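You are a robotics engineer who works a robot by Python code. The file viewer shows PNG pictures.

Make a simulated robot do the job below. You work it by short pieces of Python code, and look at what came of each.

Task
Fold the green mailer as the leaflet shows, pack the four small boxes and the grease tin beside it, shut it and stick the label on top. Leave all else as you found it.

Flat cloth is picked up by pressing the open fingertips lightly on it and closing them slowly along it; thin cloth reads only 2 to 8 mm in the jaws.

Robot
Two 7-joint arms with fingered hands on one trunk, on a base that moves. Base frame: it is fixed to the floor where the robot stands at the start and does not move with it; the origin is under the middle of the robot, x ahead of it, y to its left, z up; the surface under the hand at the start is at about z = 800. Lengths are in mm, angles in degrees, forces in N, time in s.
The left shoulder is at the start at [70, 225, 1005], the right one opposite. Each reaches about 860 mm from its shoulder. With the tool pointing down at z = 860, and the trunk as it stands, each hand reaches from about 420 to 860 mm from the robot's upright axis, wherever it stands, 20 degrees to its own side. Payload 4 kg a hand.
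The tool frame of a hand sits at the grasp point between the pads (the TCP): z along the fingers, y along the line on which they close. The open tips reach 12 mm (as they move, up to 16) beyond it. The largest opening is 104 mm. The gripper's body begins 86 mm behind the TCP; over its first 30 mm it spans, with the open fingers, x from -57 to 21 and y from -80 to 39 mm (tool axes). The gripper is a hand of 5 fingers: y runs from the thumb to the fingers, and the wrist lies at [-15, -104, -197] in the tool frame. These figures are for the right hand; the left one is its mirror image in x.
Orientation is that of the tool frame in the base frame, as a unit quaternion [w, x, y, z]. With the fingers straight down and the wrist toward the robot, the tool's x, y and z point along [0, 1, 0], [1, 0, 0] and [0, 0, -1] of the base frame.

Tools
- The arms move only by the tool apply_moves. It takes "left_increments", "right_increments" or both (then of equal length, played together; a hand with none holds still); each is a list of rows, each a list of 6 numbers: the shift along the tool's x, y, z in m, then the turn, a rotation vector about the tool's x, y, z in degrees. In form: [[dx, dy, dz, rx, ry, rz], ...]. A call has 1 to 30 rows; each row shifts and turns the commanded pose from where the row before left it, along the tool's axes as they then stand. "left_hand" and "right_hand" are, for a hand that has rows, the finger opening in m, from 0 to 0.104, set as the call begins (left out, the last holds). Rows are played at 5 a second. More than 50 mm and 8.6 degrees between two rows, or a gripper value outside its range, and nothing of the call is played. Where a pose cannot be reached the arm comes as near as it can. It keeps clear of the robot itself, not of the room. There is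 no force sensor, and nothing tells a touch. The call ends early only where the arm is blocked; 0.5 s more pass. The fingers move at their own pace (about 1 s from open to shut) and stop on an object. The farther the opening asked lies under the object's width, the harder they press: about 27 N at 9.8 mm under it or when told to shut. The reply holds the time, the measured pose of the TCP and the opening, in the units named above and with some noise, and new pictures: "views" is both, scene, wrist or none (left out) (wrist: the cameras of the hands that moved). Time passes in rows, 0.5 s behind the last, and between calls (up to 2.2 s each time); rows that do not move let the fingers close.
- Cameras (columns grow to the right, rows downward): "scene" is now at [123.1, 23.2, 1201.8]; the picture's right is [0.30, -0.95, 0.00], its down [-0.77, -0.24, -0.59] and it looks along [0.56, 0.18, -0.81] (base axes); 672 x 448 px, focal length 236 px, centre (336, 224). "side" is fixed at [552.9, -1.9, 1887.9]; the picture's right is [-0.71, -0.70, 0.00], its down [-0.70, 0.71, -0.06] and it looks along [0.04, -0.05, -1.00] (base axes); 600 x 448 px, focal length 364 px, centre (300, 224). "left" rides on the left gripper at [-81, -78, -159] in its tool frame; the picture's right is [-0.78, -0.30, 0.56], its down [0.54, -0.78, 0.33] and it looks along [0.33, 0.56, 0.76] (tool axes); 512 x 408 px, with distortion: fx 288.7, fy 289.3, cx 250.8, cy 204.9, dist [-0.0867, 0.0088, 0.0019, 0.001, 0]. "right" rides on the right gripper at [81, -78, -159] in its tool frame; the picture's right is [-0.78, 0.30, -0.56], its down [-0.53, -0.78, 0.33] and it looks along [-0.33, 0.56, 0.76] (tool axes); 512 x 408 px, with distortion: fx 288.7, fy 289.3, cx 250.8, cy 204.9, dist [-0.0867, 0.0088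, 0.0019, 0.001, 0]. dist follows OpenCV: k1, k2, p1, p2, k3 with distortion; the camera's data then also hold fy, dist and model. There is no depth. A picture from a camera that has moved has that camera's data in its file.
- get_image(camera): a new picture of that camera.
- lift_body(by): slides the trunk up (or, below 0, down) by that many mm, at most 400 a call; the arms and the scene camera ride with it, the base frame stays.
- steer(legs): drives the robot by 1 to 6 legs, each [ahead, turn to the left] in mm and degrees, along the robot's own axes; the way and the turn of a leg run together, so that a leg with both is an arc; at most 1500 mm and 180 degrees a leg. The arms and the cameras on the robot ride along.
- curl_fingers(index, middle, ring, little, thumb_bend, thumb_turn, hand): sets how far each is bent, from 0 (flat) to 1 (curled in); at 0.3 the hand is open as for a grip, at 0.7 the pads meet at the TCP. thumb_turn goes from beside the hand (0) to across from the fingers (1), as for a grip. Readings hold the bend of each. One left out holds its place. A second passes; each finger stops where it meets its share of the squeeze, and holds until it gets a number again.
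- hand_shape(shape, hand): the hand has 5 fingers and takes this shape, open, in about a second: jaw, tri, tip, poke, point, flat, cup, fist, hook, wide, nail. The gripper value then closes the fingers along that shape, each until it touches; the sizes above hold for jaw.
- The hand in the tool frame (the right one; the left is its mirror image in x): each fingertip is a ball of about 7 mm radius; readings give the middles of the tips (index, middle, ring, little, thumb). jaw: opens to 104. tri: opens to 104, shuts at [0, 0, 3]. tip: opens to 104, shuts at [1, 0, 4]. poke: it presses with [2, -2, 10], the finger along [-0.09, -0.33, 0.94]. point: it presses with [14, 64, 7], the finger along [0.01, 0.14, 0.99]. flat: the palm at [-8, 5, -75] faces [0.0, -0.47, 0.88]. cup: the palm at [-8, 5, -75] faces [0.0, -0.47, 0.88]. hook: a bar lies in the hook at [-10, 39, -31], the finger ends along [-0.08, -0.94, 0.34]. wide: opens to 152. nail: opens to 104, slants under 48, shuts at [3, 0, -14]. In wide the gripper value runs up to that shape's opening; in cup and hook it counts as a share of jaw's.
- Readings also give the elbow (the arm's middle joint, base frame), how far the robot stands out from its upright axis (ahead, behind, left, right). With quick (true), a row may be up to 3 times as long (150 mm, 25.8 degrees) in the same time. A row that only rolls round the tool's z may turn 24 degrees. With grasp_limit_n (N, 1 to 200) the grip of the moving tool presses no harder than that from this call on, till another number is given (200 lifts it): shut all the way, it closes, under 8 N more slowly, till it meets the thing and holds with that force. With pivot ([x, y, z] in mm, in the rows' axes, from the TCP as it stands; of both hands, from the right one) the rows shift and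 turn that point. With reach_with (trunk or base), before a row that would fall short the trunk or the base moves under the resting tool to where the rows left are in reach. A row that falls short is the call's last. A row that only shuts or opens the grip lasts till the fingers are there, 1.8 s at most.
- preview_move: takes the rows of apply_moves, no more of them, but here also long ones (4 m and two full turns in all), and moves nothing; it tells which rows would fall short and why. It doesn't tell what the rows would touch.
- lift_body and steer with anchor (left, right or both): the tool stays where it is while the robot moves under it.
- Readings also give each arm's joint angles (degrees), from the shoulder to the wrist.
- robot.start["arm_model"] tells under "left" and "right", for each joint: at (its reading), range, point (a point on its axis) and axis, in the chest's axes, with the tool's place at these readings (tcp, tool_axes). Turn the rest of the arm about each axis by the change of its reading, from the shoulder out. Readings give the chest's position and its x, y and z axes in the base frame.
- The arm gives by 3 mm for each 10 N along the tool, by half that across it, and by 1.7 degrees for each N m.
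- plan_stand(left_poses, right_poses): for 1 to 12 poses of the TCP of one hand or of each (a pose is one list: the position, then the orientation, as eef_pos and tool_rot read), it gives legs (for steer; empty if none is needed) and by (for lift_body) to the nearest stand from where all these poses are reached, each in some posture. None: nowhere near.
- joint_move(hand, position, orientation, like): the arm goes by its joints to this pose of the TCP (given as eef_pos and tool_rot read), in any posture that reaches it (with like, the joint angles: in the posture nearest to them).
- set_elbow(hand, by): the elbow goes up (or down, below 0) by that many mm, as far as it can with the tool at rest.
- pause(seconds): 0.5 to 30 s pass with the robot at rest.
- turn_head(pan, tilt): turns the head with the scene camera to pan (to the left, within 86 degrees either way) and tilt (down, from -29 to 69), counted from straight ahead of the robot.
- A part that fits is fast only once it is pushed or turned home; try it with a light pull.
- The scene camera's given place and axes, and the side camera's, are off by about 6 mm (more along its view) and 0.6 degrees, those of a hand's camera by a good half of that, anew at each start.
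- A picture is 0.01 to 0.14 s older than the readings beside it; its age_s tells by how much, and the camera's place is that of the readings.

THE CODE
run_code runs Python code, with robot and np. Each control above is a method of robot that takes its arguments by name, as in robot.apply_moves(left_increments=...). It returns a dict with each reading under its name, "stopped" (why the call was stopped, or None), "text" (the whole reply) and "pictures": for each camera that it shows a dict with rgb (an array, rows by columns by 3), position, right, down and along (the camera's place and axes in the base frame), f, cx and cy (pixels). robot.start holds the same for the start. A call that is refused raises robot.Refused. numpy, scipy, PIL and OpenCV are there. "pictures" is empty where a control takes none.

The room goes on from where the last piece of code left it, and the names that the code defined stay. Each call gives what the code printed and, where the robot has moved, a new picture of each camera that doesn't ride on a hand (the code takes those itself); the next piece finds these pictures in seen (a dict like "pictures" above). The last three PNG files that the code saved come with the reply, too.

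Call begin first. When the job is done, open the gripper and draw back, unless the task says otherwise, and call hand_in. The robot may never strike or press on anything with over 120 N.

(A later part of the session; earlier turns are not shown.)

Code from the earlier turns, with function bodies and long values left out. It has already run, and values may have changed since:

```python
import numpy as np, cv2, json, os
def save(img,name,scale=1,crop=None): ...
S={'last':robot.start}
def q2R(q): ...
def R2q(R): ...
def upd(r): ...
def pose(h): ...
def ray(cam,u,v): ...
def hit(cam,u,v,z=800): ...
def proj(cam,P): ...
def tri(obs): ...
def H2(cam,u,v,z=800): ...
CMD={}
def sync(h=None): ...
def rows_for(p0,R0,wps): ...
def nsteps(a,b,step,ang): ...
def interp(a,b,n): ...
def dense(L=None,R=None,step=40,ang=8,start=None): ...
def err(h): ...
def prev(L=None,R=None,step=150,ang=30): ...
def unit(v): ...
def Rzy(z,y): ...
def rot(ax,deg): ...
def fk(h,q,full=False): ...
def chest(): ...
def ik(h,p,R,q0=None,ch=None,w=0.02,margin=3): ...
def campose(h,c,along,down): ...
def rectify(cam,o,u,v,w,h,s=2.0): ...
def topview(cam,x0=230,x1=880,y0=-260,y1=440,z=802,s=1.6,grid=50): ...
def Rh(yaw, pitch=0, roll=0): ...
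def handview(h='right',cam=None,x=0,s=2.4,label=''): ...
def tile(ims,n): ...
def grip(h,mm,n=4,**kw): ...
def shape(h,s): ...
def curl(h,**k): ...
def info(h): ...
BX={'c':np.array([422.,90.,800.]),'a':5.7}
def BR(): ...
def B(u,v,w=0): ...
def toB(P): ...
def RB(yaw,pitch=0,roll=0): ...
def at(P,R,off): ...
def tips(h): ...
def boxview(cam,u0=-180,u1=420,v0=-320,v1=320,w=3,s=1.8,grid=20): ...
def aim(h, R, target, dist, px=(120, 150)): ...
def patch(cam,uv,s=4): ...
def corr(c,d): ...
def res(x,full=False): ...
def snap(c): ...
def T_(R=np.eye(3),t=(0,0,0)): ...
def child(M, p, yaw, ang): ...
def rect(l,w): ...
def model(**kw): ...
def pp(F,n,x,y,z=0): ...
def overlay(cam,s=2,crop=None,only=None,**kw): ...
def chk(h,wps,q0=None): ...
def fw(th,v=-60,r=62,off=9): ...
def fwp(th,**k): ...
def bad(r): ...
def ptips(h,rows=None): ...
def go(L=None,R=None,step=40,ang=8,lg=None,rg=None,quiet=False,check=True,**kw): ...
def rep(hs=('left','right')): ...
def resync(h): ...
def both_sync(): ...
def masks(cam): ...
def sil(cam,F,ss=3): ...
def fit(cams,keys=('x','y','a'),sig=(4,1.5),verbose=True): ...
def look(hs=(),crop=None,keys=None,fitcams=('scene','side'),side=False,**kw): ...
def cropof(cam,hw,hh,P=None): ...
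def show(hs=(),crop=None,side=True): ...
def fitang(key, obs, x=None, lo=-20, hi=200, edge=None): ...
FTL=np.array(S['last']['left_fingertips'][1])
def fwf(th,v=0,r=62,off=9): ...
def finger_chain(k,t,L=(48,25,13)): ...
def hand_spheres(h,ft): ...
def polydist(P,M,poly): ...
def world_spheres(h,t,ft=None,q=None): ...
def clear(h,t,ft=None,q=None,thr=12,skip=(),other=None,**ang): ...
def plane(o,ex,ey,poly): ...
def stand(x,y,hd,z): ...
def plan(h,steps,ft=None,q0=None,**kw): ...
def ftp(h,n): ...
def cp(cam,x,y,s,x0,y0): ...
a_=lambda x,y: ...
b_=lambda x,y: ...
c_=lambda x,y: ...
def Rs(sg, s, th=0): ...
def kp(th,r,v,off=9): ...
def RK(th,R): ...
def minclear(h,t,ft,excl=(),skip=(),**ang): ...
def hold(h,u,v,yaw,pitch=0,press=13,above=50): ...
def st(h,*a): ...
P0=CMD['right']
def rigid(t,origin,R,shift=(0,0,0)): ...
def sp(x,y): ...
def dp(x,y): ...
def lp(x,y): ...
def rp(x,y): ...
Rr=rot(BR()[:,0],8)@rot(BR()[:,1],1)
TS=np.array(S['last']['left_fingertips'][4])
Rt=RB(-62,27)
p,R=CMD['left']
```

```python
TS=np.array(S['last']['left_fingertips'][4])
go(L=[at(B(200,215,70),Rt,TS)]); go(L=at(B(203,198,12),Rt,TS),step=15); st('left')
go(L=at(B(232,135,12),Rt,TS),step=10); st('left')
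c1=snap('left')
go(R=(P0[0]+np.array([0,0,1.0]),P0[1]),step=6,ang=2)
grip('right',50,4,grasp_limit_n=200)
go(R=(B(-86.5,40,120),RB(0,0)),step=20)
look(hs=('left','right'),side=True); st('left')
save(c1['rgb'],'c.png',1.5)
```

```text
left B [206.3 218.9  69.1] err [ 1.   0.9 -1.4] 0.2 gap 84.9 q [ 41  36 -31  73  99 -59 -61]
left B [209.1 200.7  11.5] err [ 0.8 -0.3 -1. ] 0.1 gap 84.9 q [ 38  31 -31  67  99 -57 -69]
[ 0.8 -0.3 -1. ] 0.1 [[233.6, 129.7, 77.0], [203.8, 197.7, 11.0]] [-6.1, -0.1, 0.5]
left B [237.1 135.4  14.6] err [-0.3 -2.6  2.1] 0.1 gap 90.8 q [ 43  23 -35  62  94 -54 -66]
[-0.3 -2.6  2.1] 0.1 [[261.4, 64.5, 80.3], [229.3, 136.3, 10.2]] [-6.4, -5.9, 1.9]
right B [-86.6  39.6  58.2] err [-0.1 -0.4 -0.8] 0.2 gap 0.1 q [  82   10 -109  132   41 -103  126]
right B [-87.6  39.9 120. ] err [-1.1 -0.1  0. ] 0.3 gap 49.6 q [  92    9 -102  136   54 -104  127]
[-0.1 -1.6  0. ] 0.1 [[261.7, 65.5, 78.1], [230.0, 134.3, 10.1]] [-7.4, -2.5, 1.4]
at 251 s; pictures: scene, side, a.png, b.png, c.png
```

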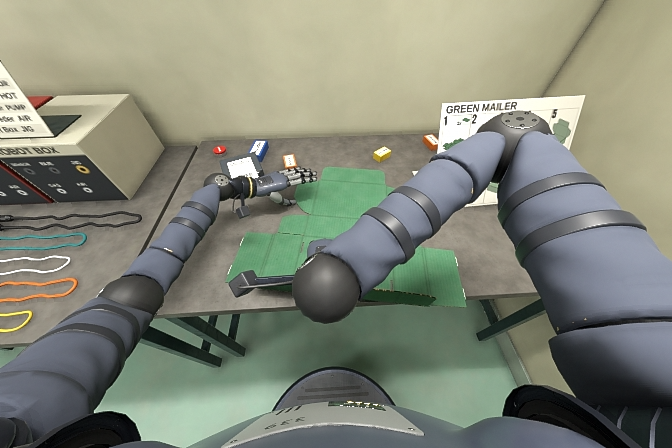

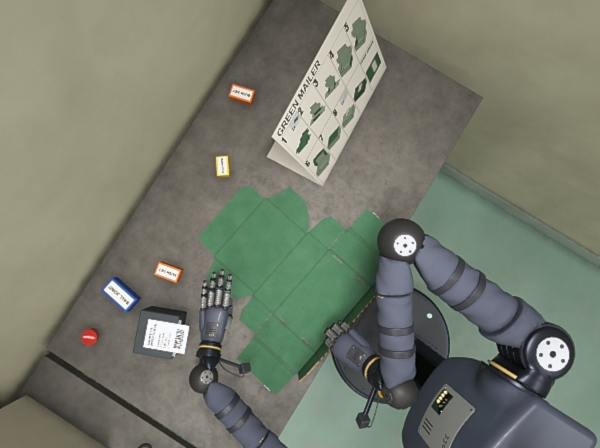

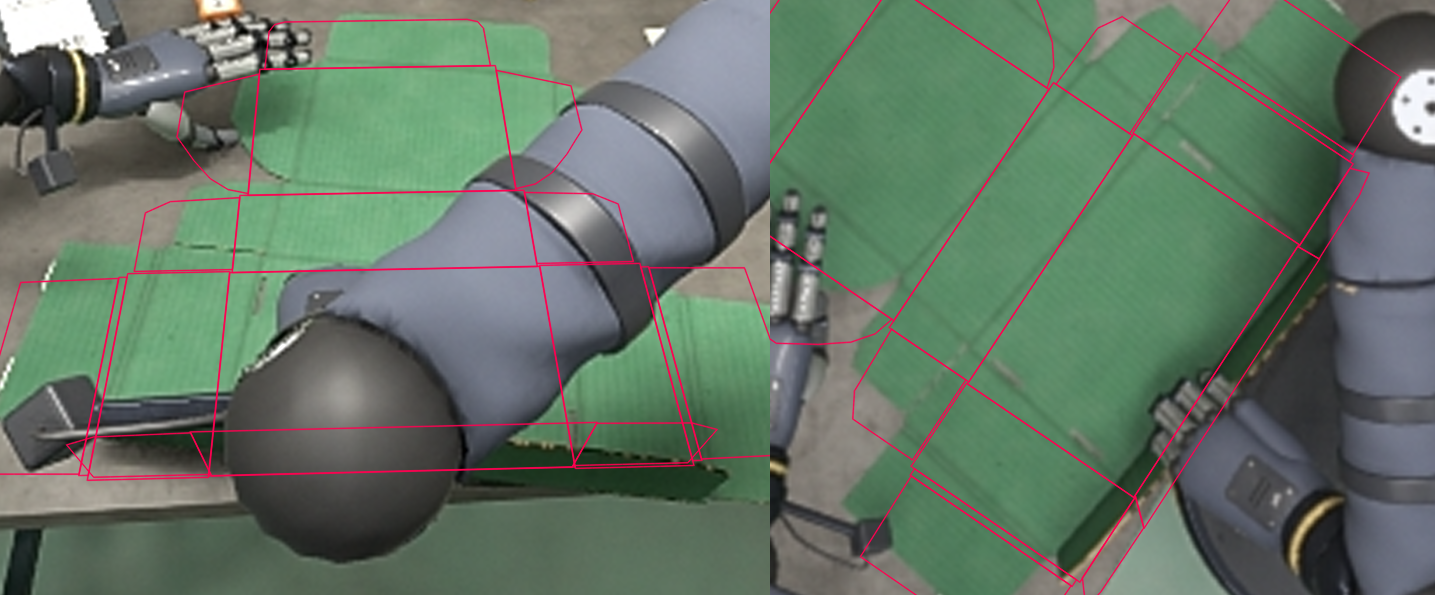

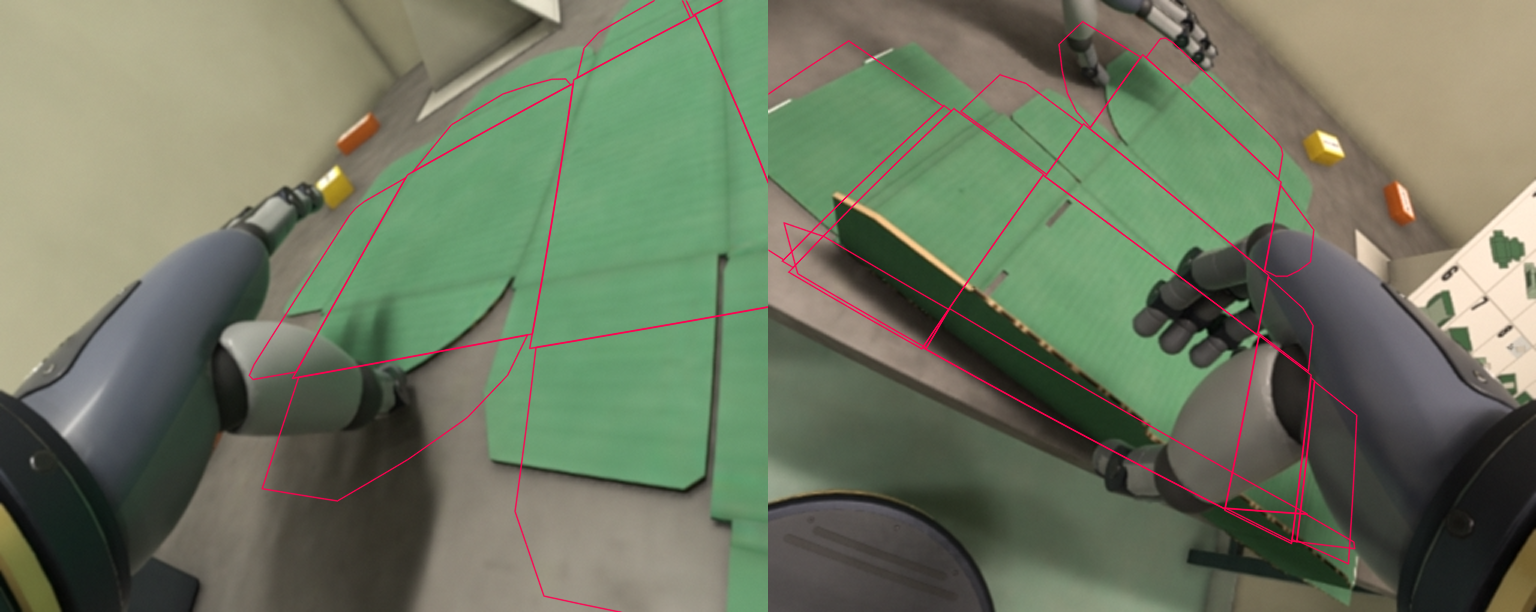

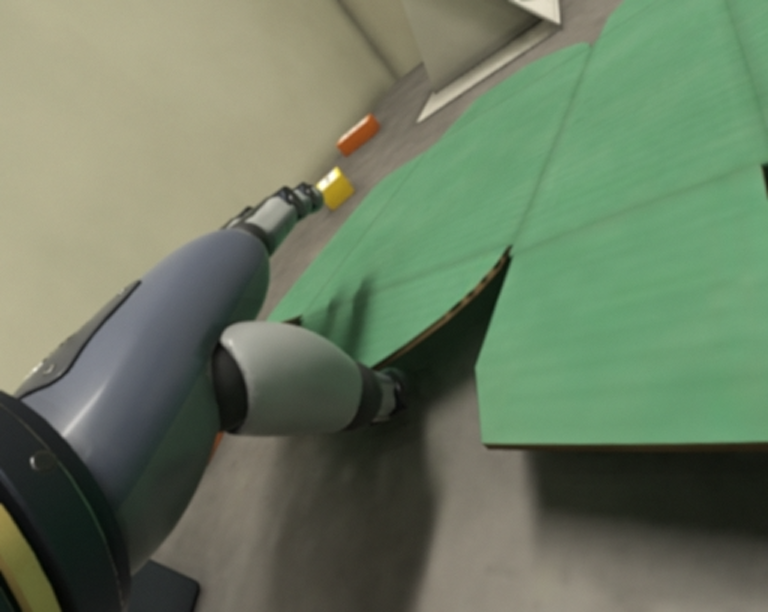

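```python
p,R=CMD['left']; go(L=[(p+BR()@np.array([-15,30,20]),R),(p+BR()@np.array([-70,110,120]),R)],step=25)
shape('left','flat')
BX['a']=3; BX['c']=np.array([398.,62,800])
look(keys=('x','y','a'),side=True); info('left')
old=(BX['c'].copy(),BX['a']); BX['c']=np.array([391.,72,800]); BX['a']=11
def RK(th,R): return BR()@rot([0,1,0],-th)@BR().T@R
steps=[(at(B(215,215,60),RB(-80,20),FTL),{}),(at(B(215,205,10),RB(-80,20),FTL),{}),(at(B(228,125,10),RB(-80,20),FTL),dict(K=6,DL=12))]
steps+=[(at(kp(t,r,v),RK(th,RB(-85,pi)),FTL),dict(K=t-dk,LID=1.8*dk,DL=dl)) for t,r,v,th,pi,dk,dl in ((15,145,115,10,30,3,10),(25,145,100,20,40,5,3),(40,145,95,35,42,5,3),(60,145,95,52,42,6,3),(80,145,95,66,42,7,3),(100,145,95,78,42,8,3))]
plan('left',steps,ftp('left','flat'),q0=[40,30,-30,60,100,-60,-60])
BX['c'],BX['a']=old
```

```text
left B [166.1 248.7 132.6] err [-1.2  0.7  0.1] 0.2 gap 88.3 q [ 39  46 -27  86 102 -62 -53]
fit {'x': 395.3, 'y': 61.2, 'a': 3.2}
flat 0.0 [0.0, 0.0, 0.0, 0.0, 0.33, 0.16] [[-11.7, 95.8, -24.9], [11.1, 106.5, -19.7], [33.3, 96.8, -23.9], [55.1, 76.5, -36.4], [-43.8, 52.8, -43.9]]
[188 305   6] [ 50  32 -32  43 102 -84 -92]  
[188 295 -44] [  51   28  -33   32  101  -83 -100]  table:middleT+3,indexT+3,ringT+4
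[201 215 -44] [ 49  23 -35  40  98 -76 -92]  KL:thumbT+3,thumbM+6 LID:middleT+1,indexT+6 DL:middleP-9,littleM-9,indexM-9 table:middleT+3,indexT+3,ringT+4
[221 196 -42] [  57   14  -29   13  104  -83 -121]  KL:thumbT+4,thumbM+7 LID:middleT-2,indexT+0,ringT+5 DL:indexP-7,indexM-7,littleP-5 table:thumbP+5,thumbM+7,thumbT+8 prTop:cuff+5
[232 168 -30] [  57   11  -25    7  110  -85 -136] IK4 KL:thumbT+5,thumbM+10 LID:indexT-4,indexM-4,middleT-2 DL:indexP-7,indexM-6,indexT-5 table:cam-19,boom-3,cuff-2
[237 160   8] [  50   15  -21   26  112  -84 -140]  KL:thumbT+6,thumbM+12 LID:indexM-5,indexT-4,middleM-2 DL:indexP-5,indexM-5,indexT-4 table:cam-18,boom-2
[222 160  56] [  38   20  -17   53  113  -78 -143]  KL:thumbT+3,thumbM+9 LID:indexM-7,indexT-6,middleM-3 DL:indexP-7,indexM-7,indexT-6 table:cam-5
[190 160  92] [  29   22  -13   70  114  -76 -149]  KL:thumbT+1,thumbM+4 LID:indexT-8,indexM-8,middleM-4 DL:indexP-9,indexM-8,indexT-6 table:cam+4
[148 160 111] [  20   23   -8   83  115  -74 -157]  KL:thumbM+3,thumbT+4 LID:indexT-5,middleM-4,middleT-4 DL:indexP-7,middleM-4,middleP-4 table:cam+3
at 253 s; pictures: scene, side, a.png
```

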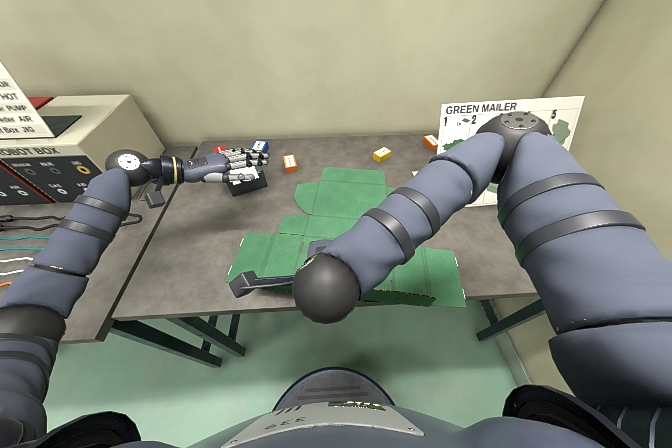

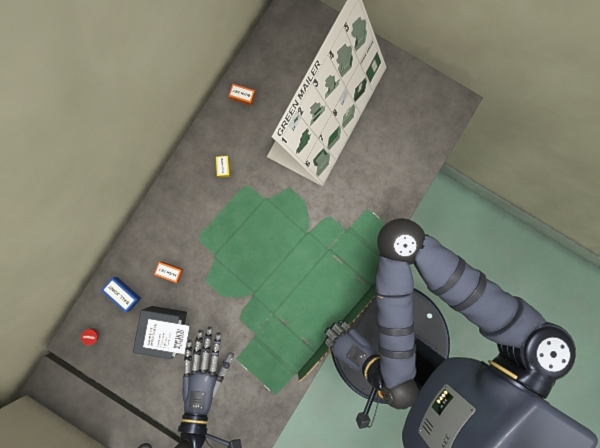

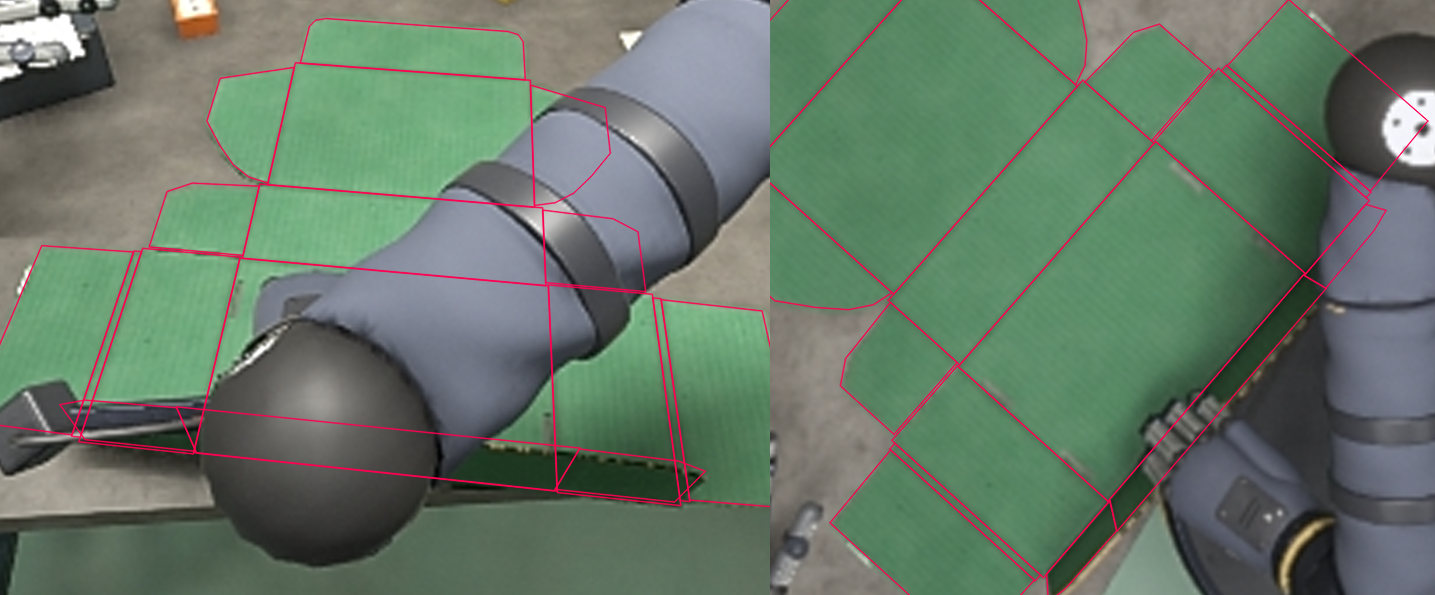

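```python
IFL=np.array([-11.9,96,-25.])
sched=((12,140,118,2,28,3,12),(20,142,108,5,35,4,8),(30,145,100,12,42,5,3),(40,145,95,20,45,5,3),(60,142,95,40,45,6,3),(80,140,95,57,45,7,3),(100,140,95,72,45,8,3))
steps=[(at(B(215,215,60),RB(-78,20),FTL),{}),(at(B(215,205,10),RB(-78,20),FTL),{}),(at(B(236,120,10),RB(-78,20),FTL),dict(K=6,DL=12))]
steps+=[(at(kp(t,r,v),RK(th,RB(-80,pi)),IFL),dict(K=t-dk,LID=2.3*dk,DL=dl)) for t,r,v,th,pi,dk,dl in sched]
plan('left',steps,ftp('left','flat'),q0=[40,30,-30,60,100,-60,-60])
chk('right',[(B(-89,40,58),RB(0,0))])
```

```text
[185 304   6] [  68   17  -37    7   98  -89 -109] IK2 prTop:palm+6,littleM+7,cuff+8 prFront:palm-1,cuff+2
[185 294 -44] [  63   16  -37    7   99  -83 -113] IK8 table:middleT+3,indexT+3,ringT+4 prTop:cuff-15,palm+0 prFront:cuff-2,palm-2
[206 209 -44] [  64    8  -38    7   99  -78 -108] IK4 KL:thumbT+7,thumbM+8 LID:middleT-1,indexT+1,ringT+9 DL:middleM-9,indexM-9,middleP-9 table:middleT+3,indexT+3,ringT+4 prTop:wrist-14,cuff-12,forearm-4 prFront:wrist-13,forearm+1,cuff+12
[225 192 -46] [  62    8  -34    7  102  -77 -114] IK14 LID:indexT+0,indexM+3,middleT+4 DL:indexP-5,indexM-5,indexT-2 table:thumbP+7,cuff+9,thumbM+9 prTop:wrist-41,cuff-19,forearm-12 prFront:wrist-31,cuff-1,forearm+6
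[228 173 -34] [  61    7  -29    7  105  -78 -119] IK15 LID:indexM-3,indexT-3,middleM+5 DL:indexP-5,indexM-4,thumbT-4 table:cuff+6,thumbP+11 prTop:wrist-42,forearm-12,cuff-10 prFront:wrist-25,cuff+4
[234 156 -15] [  60    6  -25    7  108  -81 -126] IK15 LID:indexM-2,indexT-1,middleM+7 DL:thumbT-4,indexP-3,indexM-3 table:cam+3,wrist+8,cuff+9 prTop:wrist-32,forearm-8,cuff-4 prFront:wrist-19,cuff+11
[233 147   8] [  60    6  -23    7  111  -84 -134] IK11 LID:indexM-2,indexT-1,indexP+6 DL:thumbT-4,indexP-2,indexM-2 table:cam+0 prTop:wrist-33,forearm-8,cuff-3 prFront:wrist-10
[221 147  56] [  53   10  -20   26  113  -87 -142]  IL:cam+8 LID:indexM-2,indexT-1,indexP+5 DL:thumbT-5,indexP-3,indexM-2 table:cam+3 prTop:wrist-6,forearm-4
[191 147  93] [  40   14  -16   52  115  -84 -147]  IL:cam+6 LID:indexM-3,indexT-1,indexP+5 DL:thumbT-8,indexP-3,indexM-3 table:cam+4
[151 147 117] [  31   16  -12   68  116  -83 -155]  IL:cam+3 LID:indexM-3,indexT-2,indexP+5 DL:thumbT-9,thumbM-6,indexP-4 table:cam+1
right [-89.  40.  58.] [  85    7 -110  130   46 -104  135] 0.0 0.0
at 253 s; pictures: none, as the robot has not moved
```

```python
shape('left','jaw'); upd(robot.pause(seconds=1.5))
curl('left',index=0,middle=0,ring=0,little=0,thumb_bend=0.75,thumb_turn=1.0); upd(robot.pause(seconds=2)); info('left')
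p,R=CMD['left']; go(L=(p+BR()@np.array([-20,40,20]),R))
go(R=(B(-88,90,115),RB(0,5))); go(R=(B(-88,90,58),RB(0,0)),step=15)
grip('right',0,6,grasp_limit_n=18); info('right')
P0=CMD['right']; o=B(-88,90,0)
P1=rigid(P0,o,rot([0,0,1],8),BR()@np.array([-10,0,3]))
go(R=P1,step=5,ang=1.5)
BX['c']=o+rot([0,0,1],8)@(BX['c']-o)+BR()@np.array([-10,0,0]); BX['a']+=7
look(hs=('left','right'),keys=('x','y','a'),side=True)
```

```text
fingers 84.6 [0.02, 0.0, 0.0, 0.0, 0.78, 0.83] [[-10.7, 93.2, -19.7], [10.8, 106.8, -20.2], [31.6, 98.1, -24.8], [54.0, 78.0, -38.9], [-4.3, -3.8, 1.5]]
left B [108.3 321.7 151.4] err [-1.4 -0.5 -1.1] 0.3 gap 96.4 q [ 37  50 -23  87 106 -65 -55]
right B [-89.6  89.8 114.6] err [-1.6 -0.2 -0.4] 0.4 gap 49.6 q [  91   -3 -102  125   55 -110  134]
right B [-87.5  90.9  56.2] err [ 0.5  0.9 -1.8] 0.3 gap 49.6 q [  86   -1 -108  121   49 -103  134]
jaw 0.3 [0.71, 0.71, 0.71, 0.72, 0.69, 1.0] [[7.1, 5.0, 3.6], [-10.1, 3.5, 4.8], [-27.8, 3.5, -0.3], [-42.8, 1.1, -13.3], [1.1, -7.6, 2.3]]
right B [-96.4  90.4  60.6] err [ 1.6  0.4 -0.4] 0.3 gap 0.3 q [  87    0 -109  124   48 -100  129]
fit {'x': 381.7, 'y': 60.7, 'a': 2.3}
at 267 s; pictures: scene, side, a.png, b.png
```

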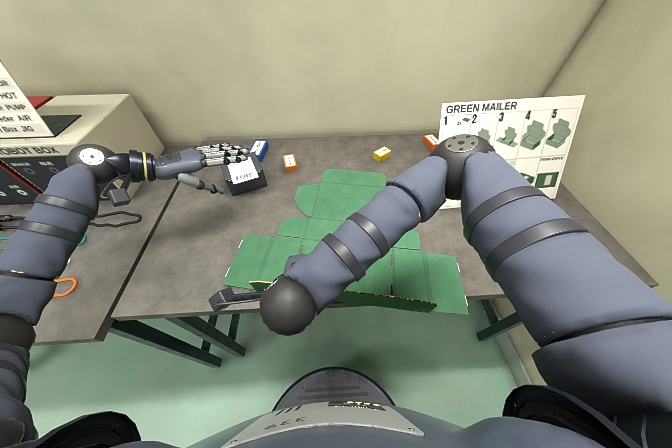

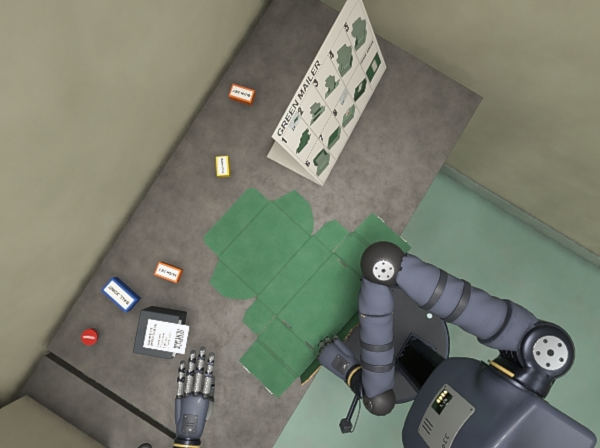

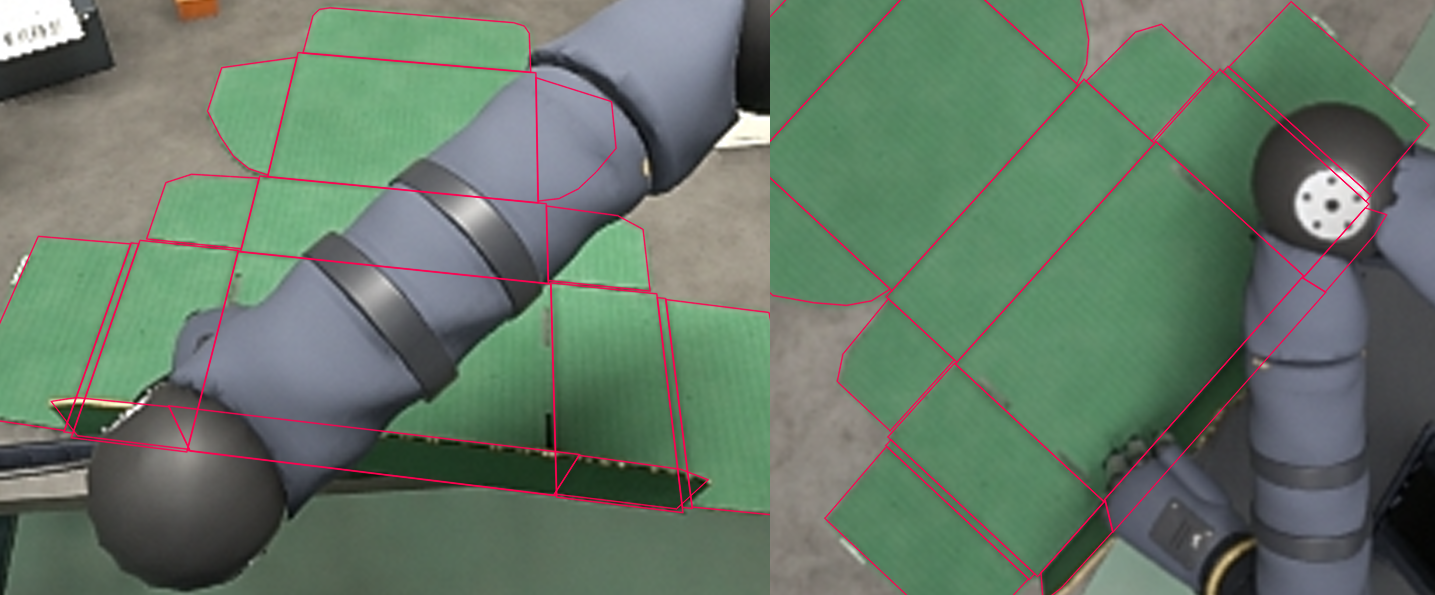

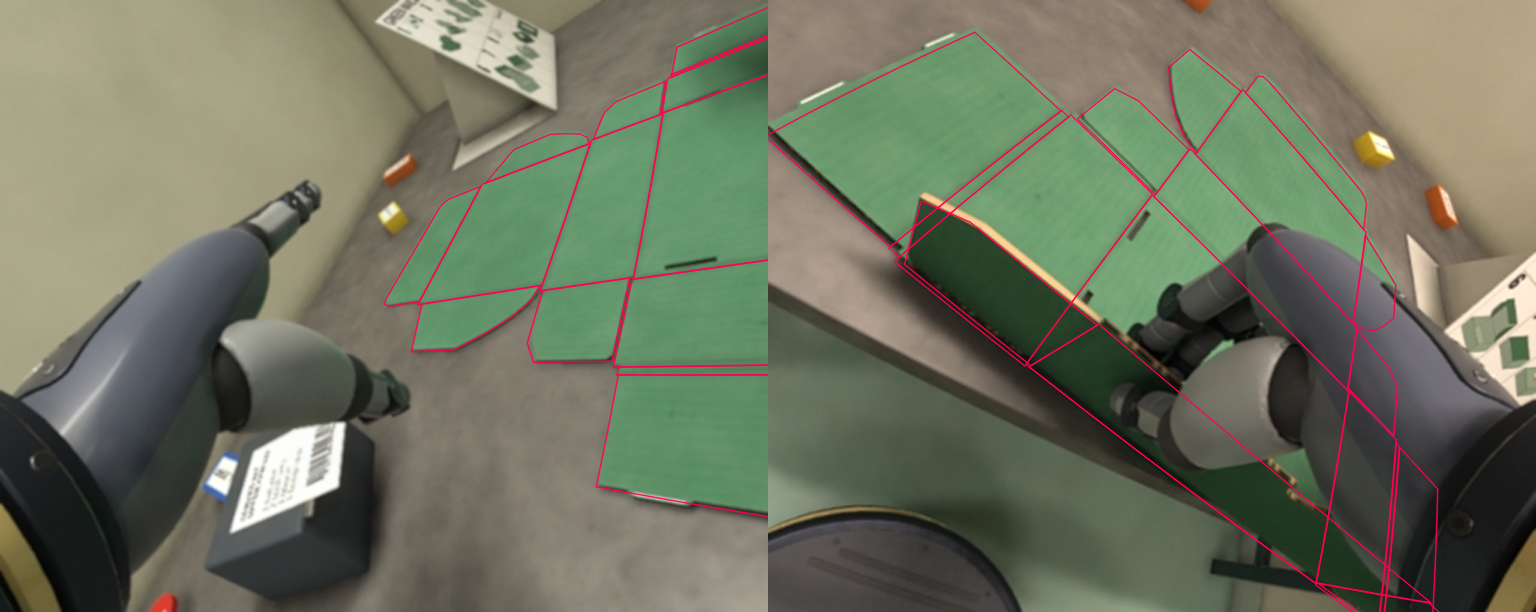

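```python
P0=(CMD['right'][0]-np.array([0,0,3.]),RB(0,0))
go(R=P0,step=5,ang=2,quiet=True)
go(R=(P0[0]+BR()@np.array([0,-10,58]),rot(BR()[:,0],7)@rot(BR()[:,1],4)@P0[1]),step=6,ang=2)
info('left'); TS=np.array(S['last']['left_fingertips'][4]); Rt=RB(-62,38)
plan('left',[(at(B(200,215,70),Rt,TS),{}),(at(B(203,205,12),Rt,TS),{}),(at(B(230,145,12),Rt,TS),{})],thr=25)
go(L=[at(B(195,220,100),Rt,TS)]); go(L=at(B(200,210,35),Rt,TS),step=15); st('left')
look(hs=('left','right'),side=True)
```

```text
right B [-85.5  79.7 115.4] err [ 0.2  1.2 -0.6] 0.3 gap 0.3 q [  87    6  -97  130   55 -105  133]
fingers 96.3 [0.0, 0.0, 0.0, 0.0, 0.33, 0.86] [[-12.2, 98.0, -26.3], [11.1, 108.1, -20.9], [33.2, 97.5, -23.7], [54.0, 78.0, -38.9], [-4.5, -9.2, 3.9]]
[206 213  79] [ 44  26 -28  61 108 -66 -77]  
[209 203  21] [ 43  22 -28  51 109 -66 -86]  table:thumbT+4,thumbM+10
[236 143  21] [ 46  15 -30  47 106 -61 -86]  LID:thumbT+20 DL:thumbT+2,thumbM+8 table:thumbT+4,thumbM+10
left B [201.2 216.8 107.7] err [-0.1 -1.1 -1. ] 0.3 gap 96.3 q [ 45  28 -28  64 109 -66 -73]
left B [206.5 206.7  43.6] err [ 0.2 -1.2 -0.1] 0.3 gap 96.3 q [ 43  24 -27  55 108 -66 -83]
[ 0.2 -1.2 -0.1] 0.3 [[224.2, 147.3, 124.9], [200.2, 208.8, 34.9]] [-4.5, -9.2, 3.9]
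at 274 s; pictures: scene, side, a.png, b.png
```

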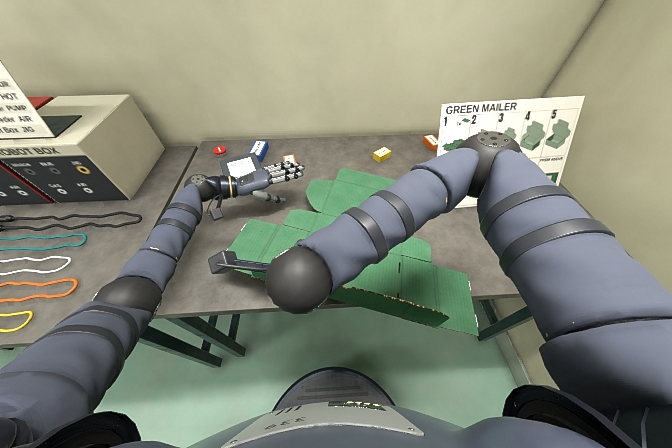

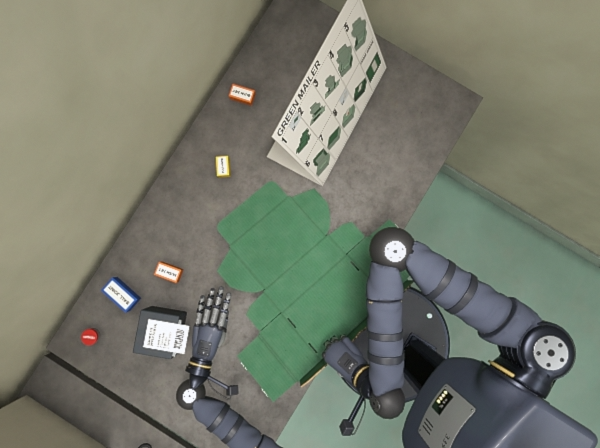

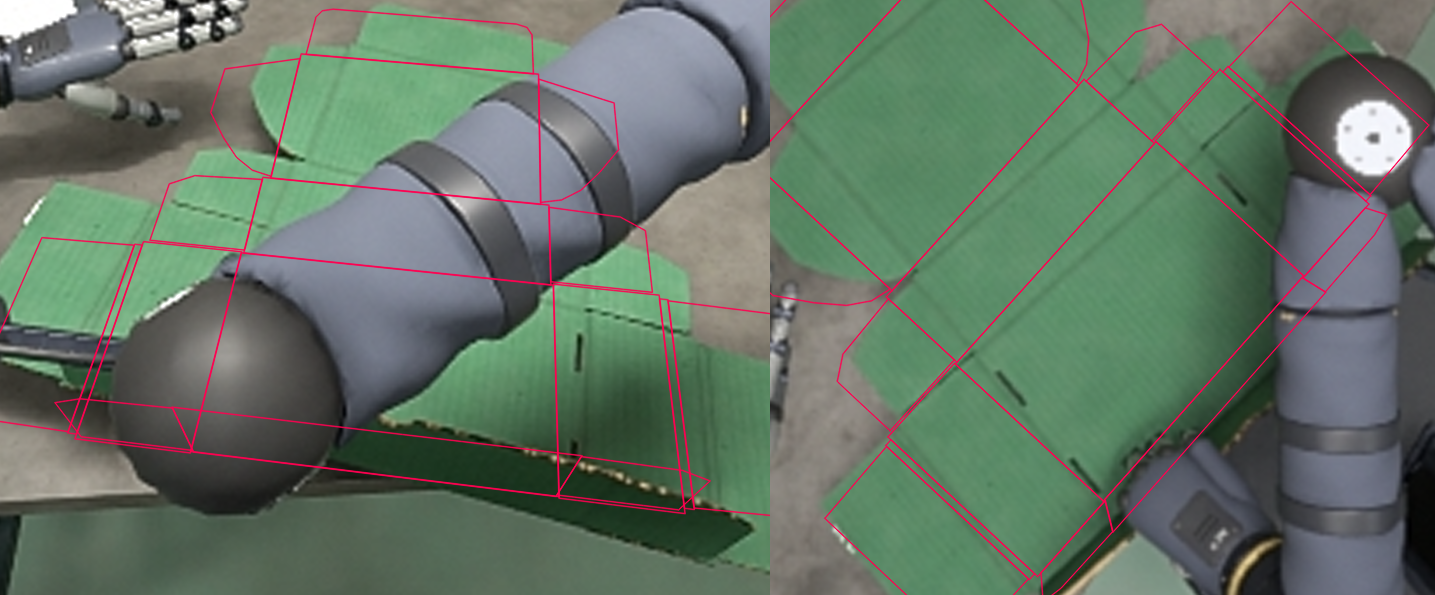

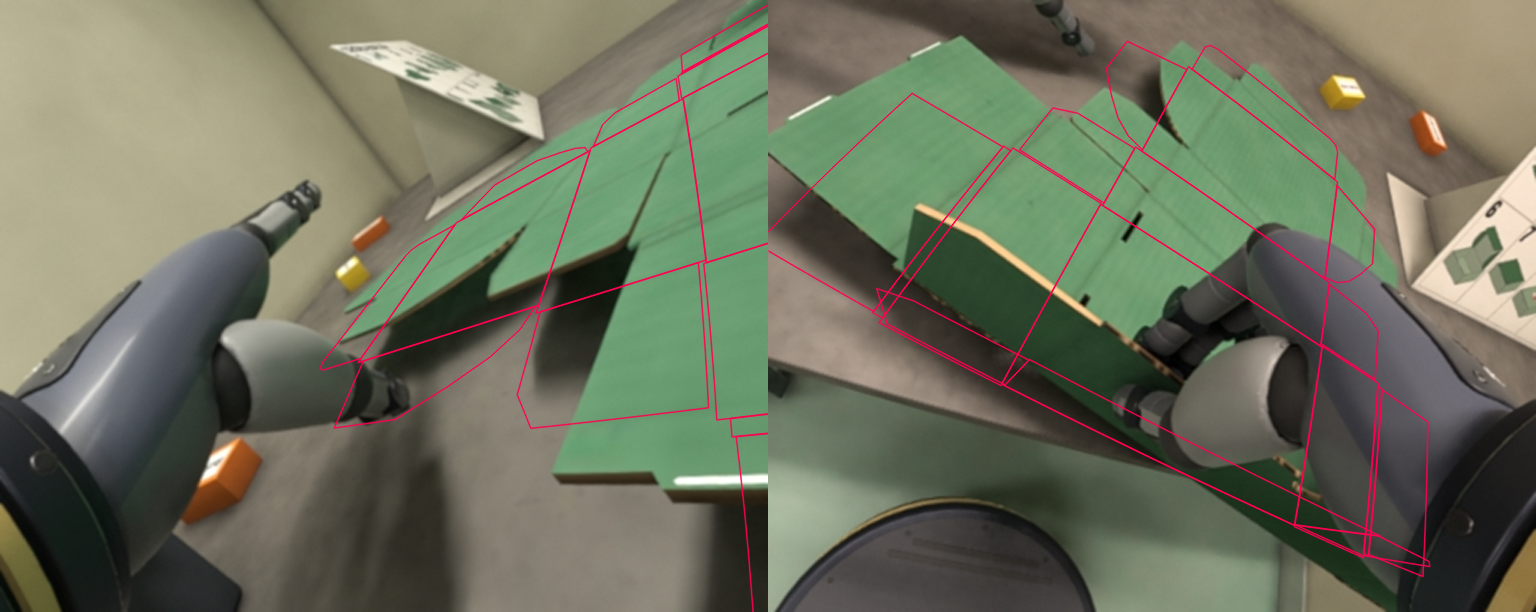

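```python
p,R=CMD['left']; go(L=(p+BR()@np.array([-20,40,100]),R),step=25)
shape('left','flat')
go(R=(P0[0]+np.array([0,0,1.]),P0[1]),step=5,ang=2)
BX['a']=-3; BX['c']=np.array([372.,50,800])
look(hs=('left','right'),keys=('x','y','a'),side=True)
```

```text
left B [184.2 246.1 144.4] err [-2.1 -1.7  0.7] 0.2 gap 96.3 q [ 45  34 -26  70 111 -69 -69]
right B [-86.1  88.2  57.9] err [-0.5 -0.2 -1.1] 0.3 gap 0.3 q [  83   -2 -106  122   50 -106  134]
fit {'x': 368.3, 'y': 47.9, 'a': -4.9}
at 279 s; pictures: scene, side, a.png, b.png
```

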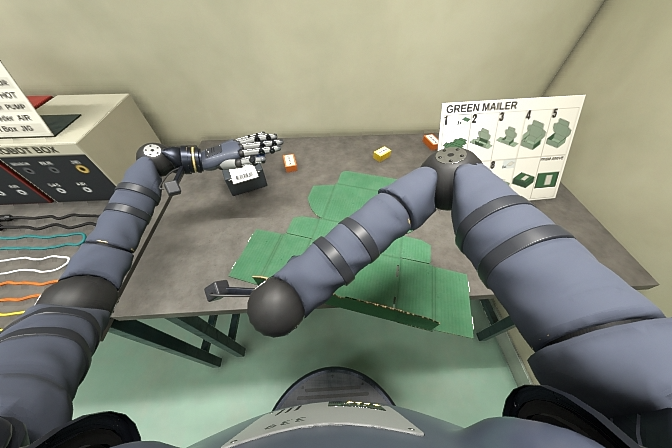

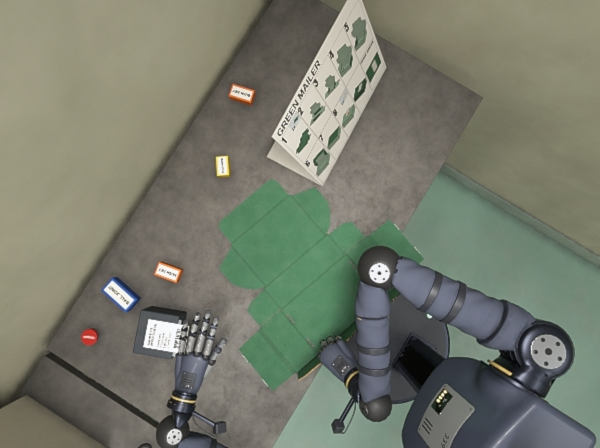

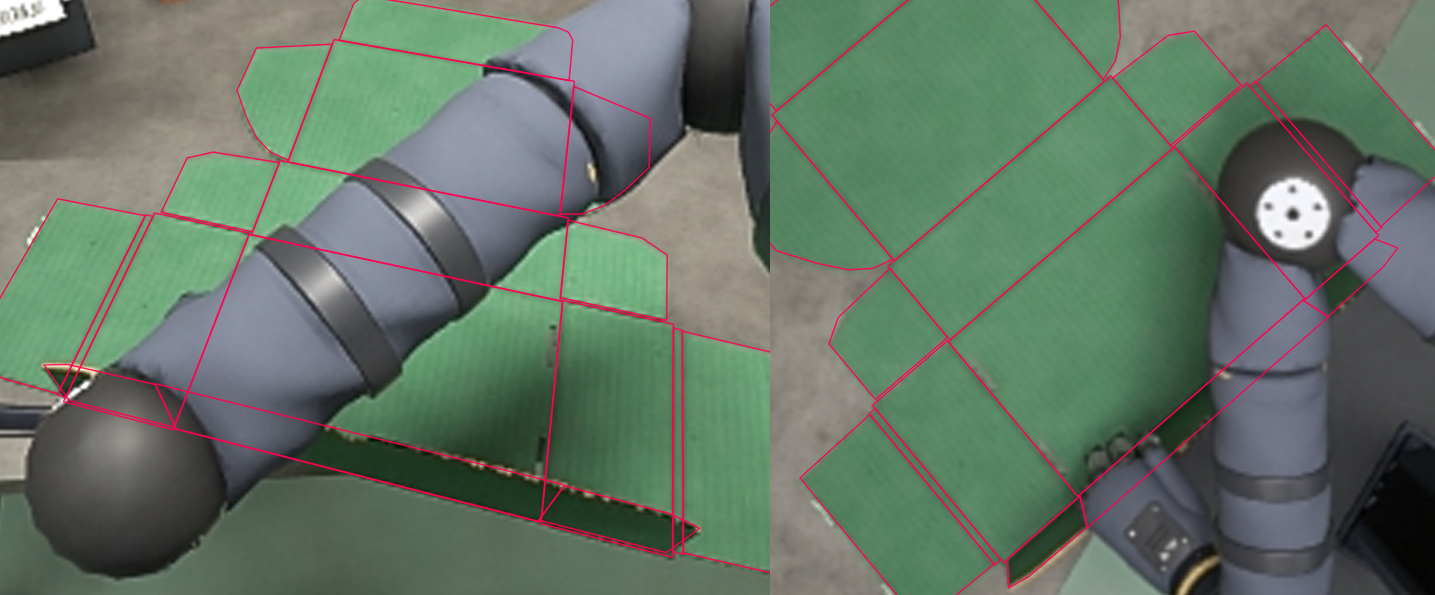

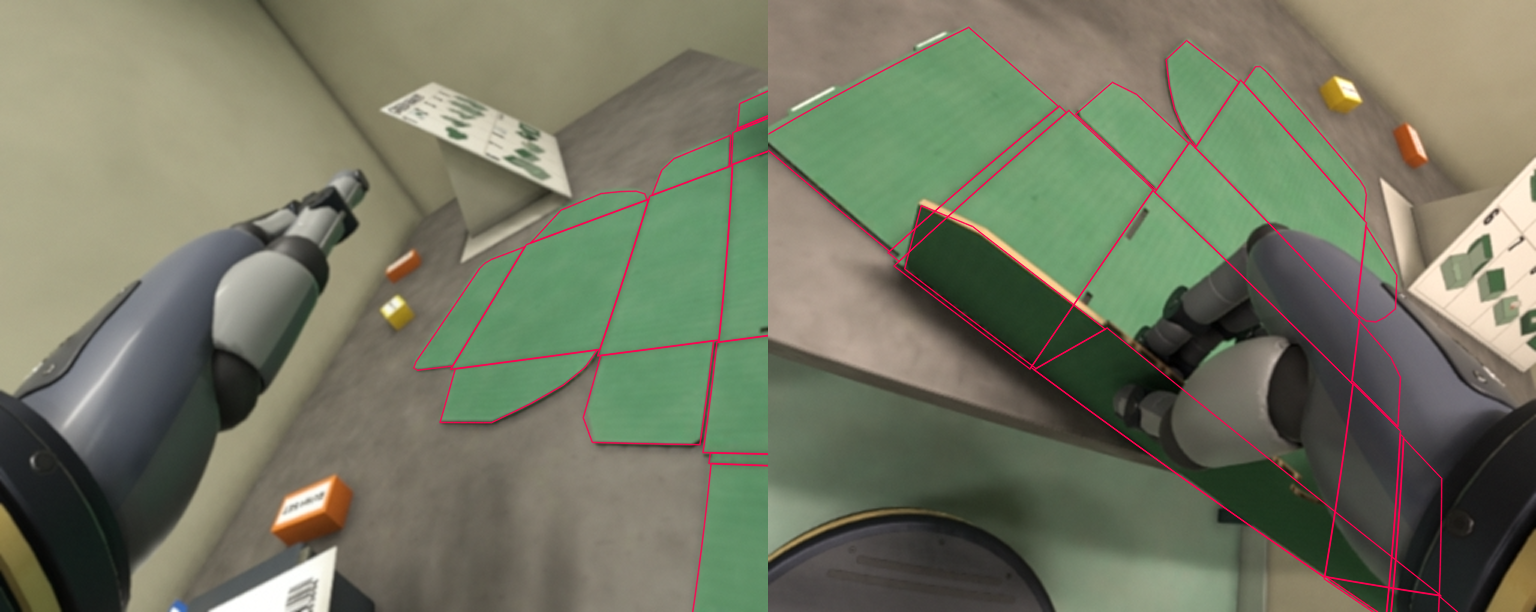

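```python
go(L=at(B(125,60,110),RB(-75,0),FTL)); hold('left',125,60,-75,0,press=9,above=30)
def carry(c1,a1,hs=('left','right'),n=8,step=8):
    c0=BX['c'].copy(); a0=BX['a']; W={h:[] for h in hs}; c1=np.array([c1[0],c1[1],800.])
    for s in np.linspace(0,1,n+1)[1:]:
        for h in hs: W[h].append(rigid(CMD[h],c0,rot([0,0,1],(a1-a0)*s),(c1-c0)*s))
    go(L=W.get('left'),R=W.get('right'),step=step,ang=3)
    BX['c']=c1; BX['a']=a1
carry((402,68),13)
look(hs=('left','right'),keys=('x','y','a'),side=True)
```

```text
left B [ 87.  159.2  89.7] err [-0.1 -0.9 -1.1] 0.4 gap 0.0 q [ 56  30 -51  90  86 -81 -45]
left B [ 88.6 159.7 -15.5] err [ 1.5 -0.4  3.7] 1.3 gap 0.0 q [ 47  28 -53  82  82 -72 -56]
left B [ 65.6 200.5 -15.6] err [ 0.1 -1.5  3.6] 1.0 gap 0.0 q [ 40  38 -51  94  75 -64 -38]
right B [-76.2  83.4  58.8] err [-0.3 -0.1 -0.2] 0.5 gap 0.3 q [  87    5 -110  128   42  -94  120]
fit {'x': 388.2, 'y': 53.5, 'a': 4.4}
at 285 s; pictures: scene, side, a.png, b.png
```

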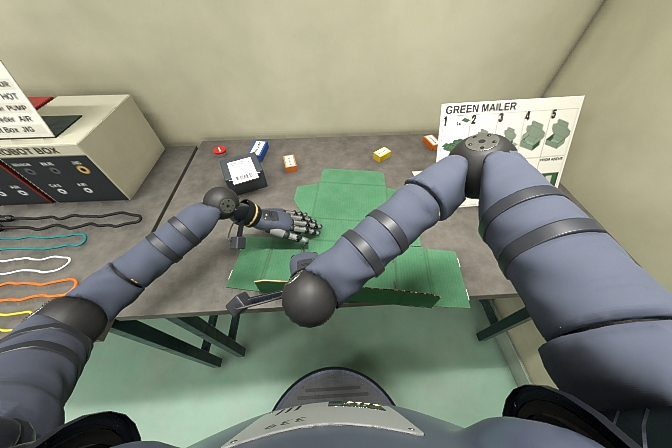

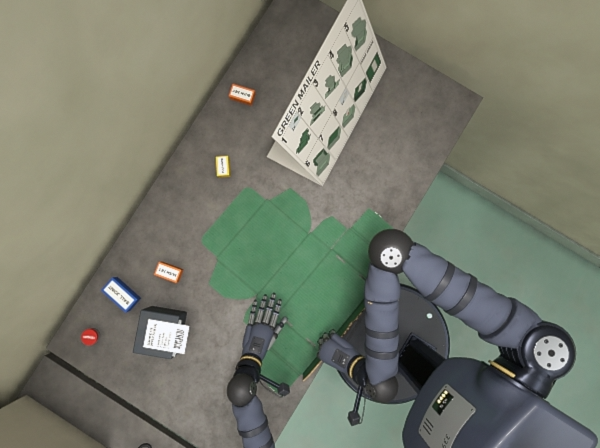

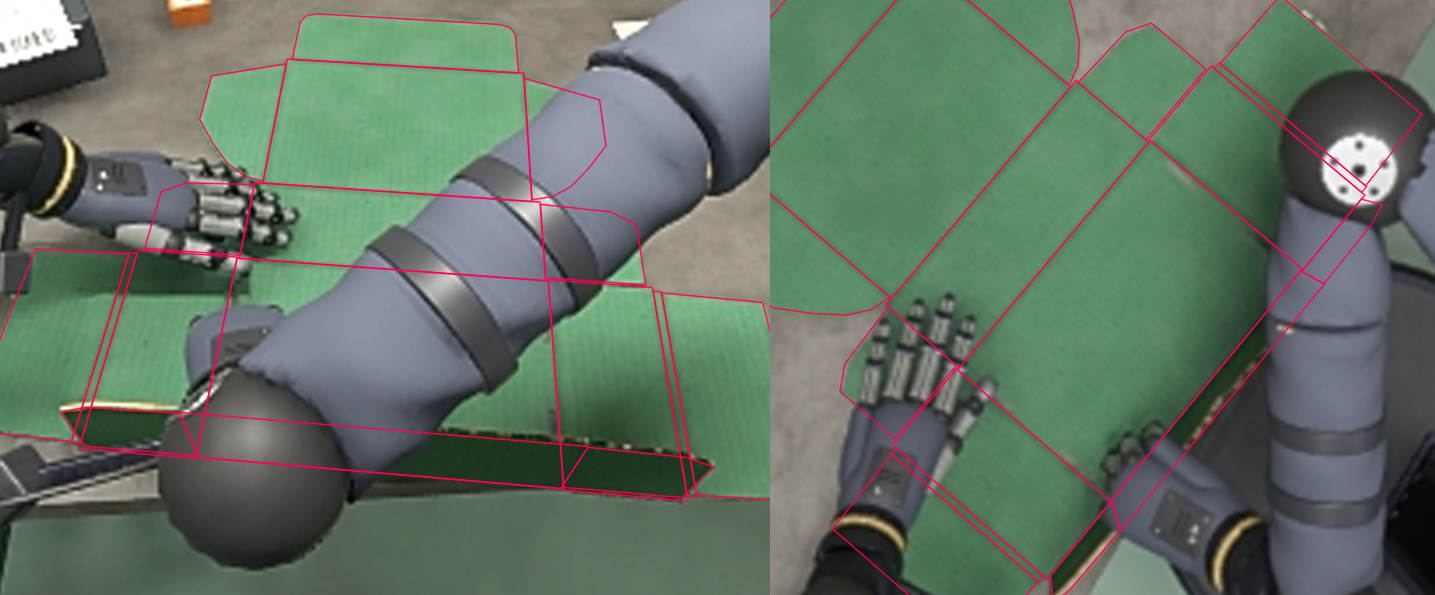

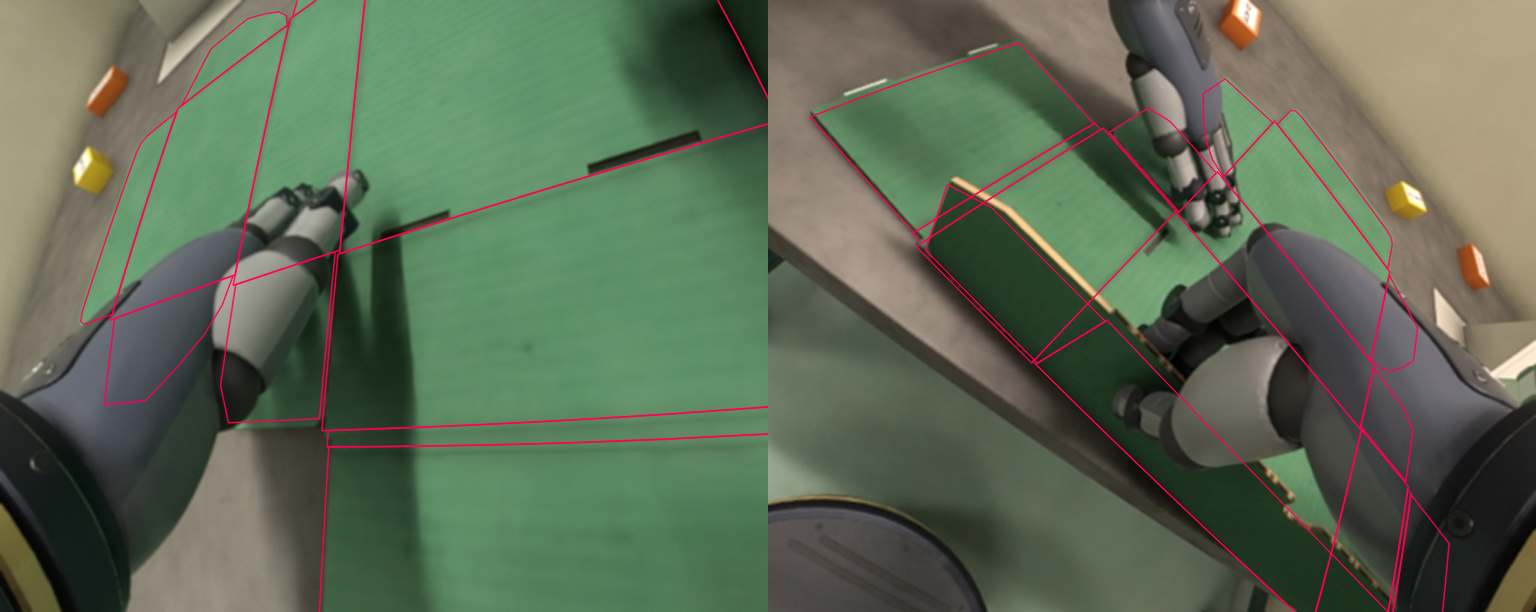

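```python
pL,RL=CMD['left']; go(L=(pL-np.array([0,0,6.]),RL),step=4)
Rr0=CMD['right'][1]
def carry(c1,a1,hs=('left','right'),n=8,step=6,keep=()):
    c0=BX['c'].copy(); a0=BX['a']; W={h:[] for h in hs}; c1=np.array([c1[0],c1[1],800.])
    for s in np.linspace(0,1,n+1)[1:]:
        for h in hs:
            t=rigid(CMD[h],c0,rot([0,0,1],(a1-a0)*s),(c1-c0)*s); W[h].append((t[0],CMD[h][1]) if h in keep else t)
    go(L=W.get('left'),R=W.get('right'),step=step,ang=3)
    BX['c']=c1; BX['a']=a1
carry((404,66),14,keep=('right',))
look(hs=('left','right'),keys=('x','y','a'),side=True)
```

```text
left B [ 76.7 181.6 -19.1] err [-0.3 -3.2  6.1] 1.9 gap 0.0 q [ 40  38 -50  93  76 -62 -40]
left B [ 63.8 201.  -16.6] err [ 2.  -5.2  8.6] 2.3 gap 96.1 q [ 35  43 -48 100  71 -58 -28]
right B [-79.   85.9  58.6] err [ 0.  -1.  -0.4] 0.0 gap 0.3 q [  88    6 -111  128   42  -92  120]
fit {'x': 397.7, 'y': 59.1, 'a': 9.9}
at 289 s; pictures: scene, side, a.png, b.png
```

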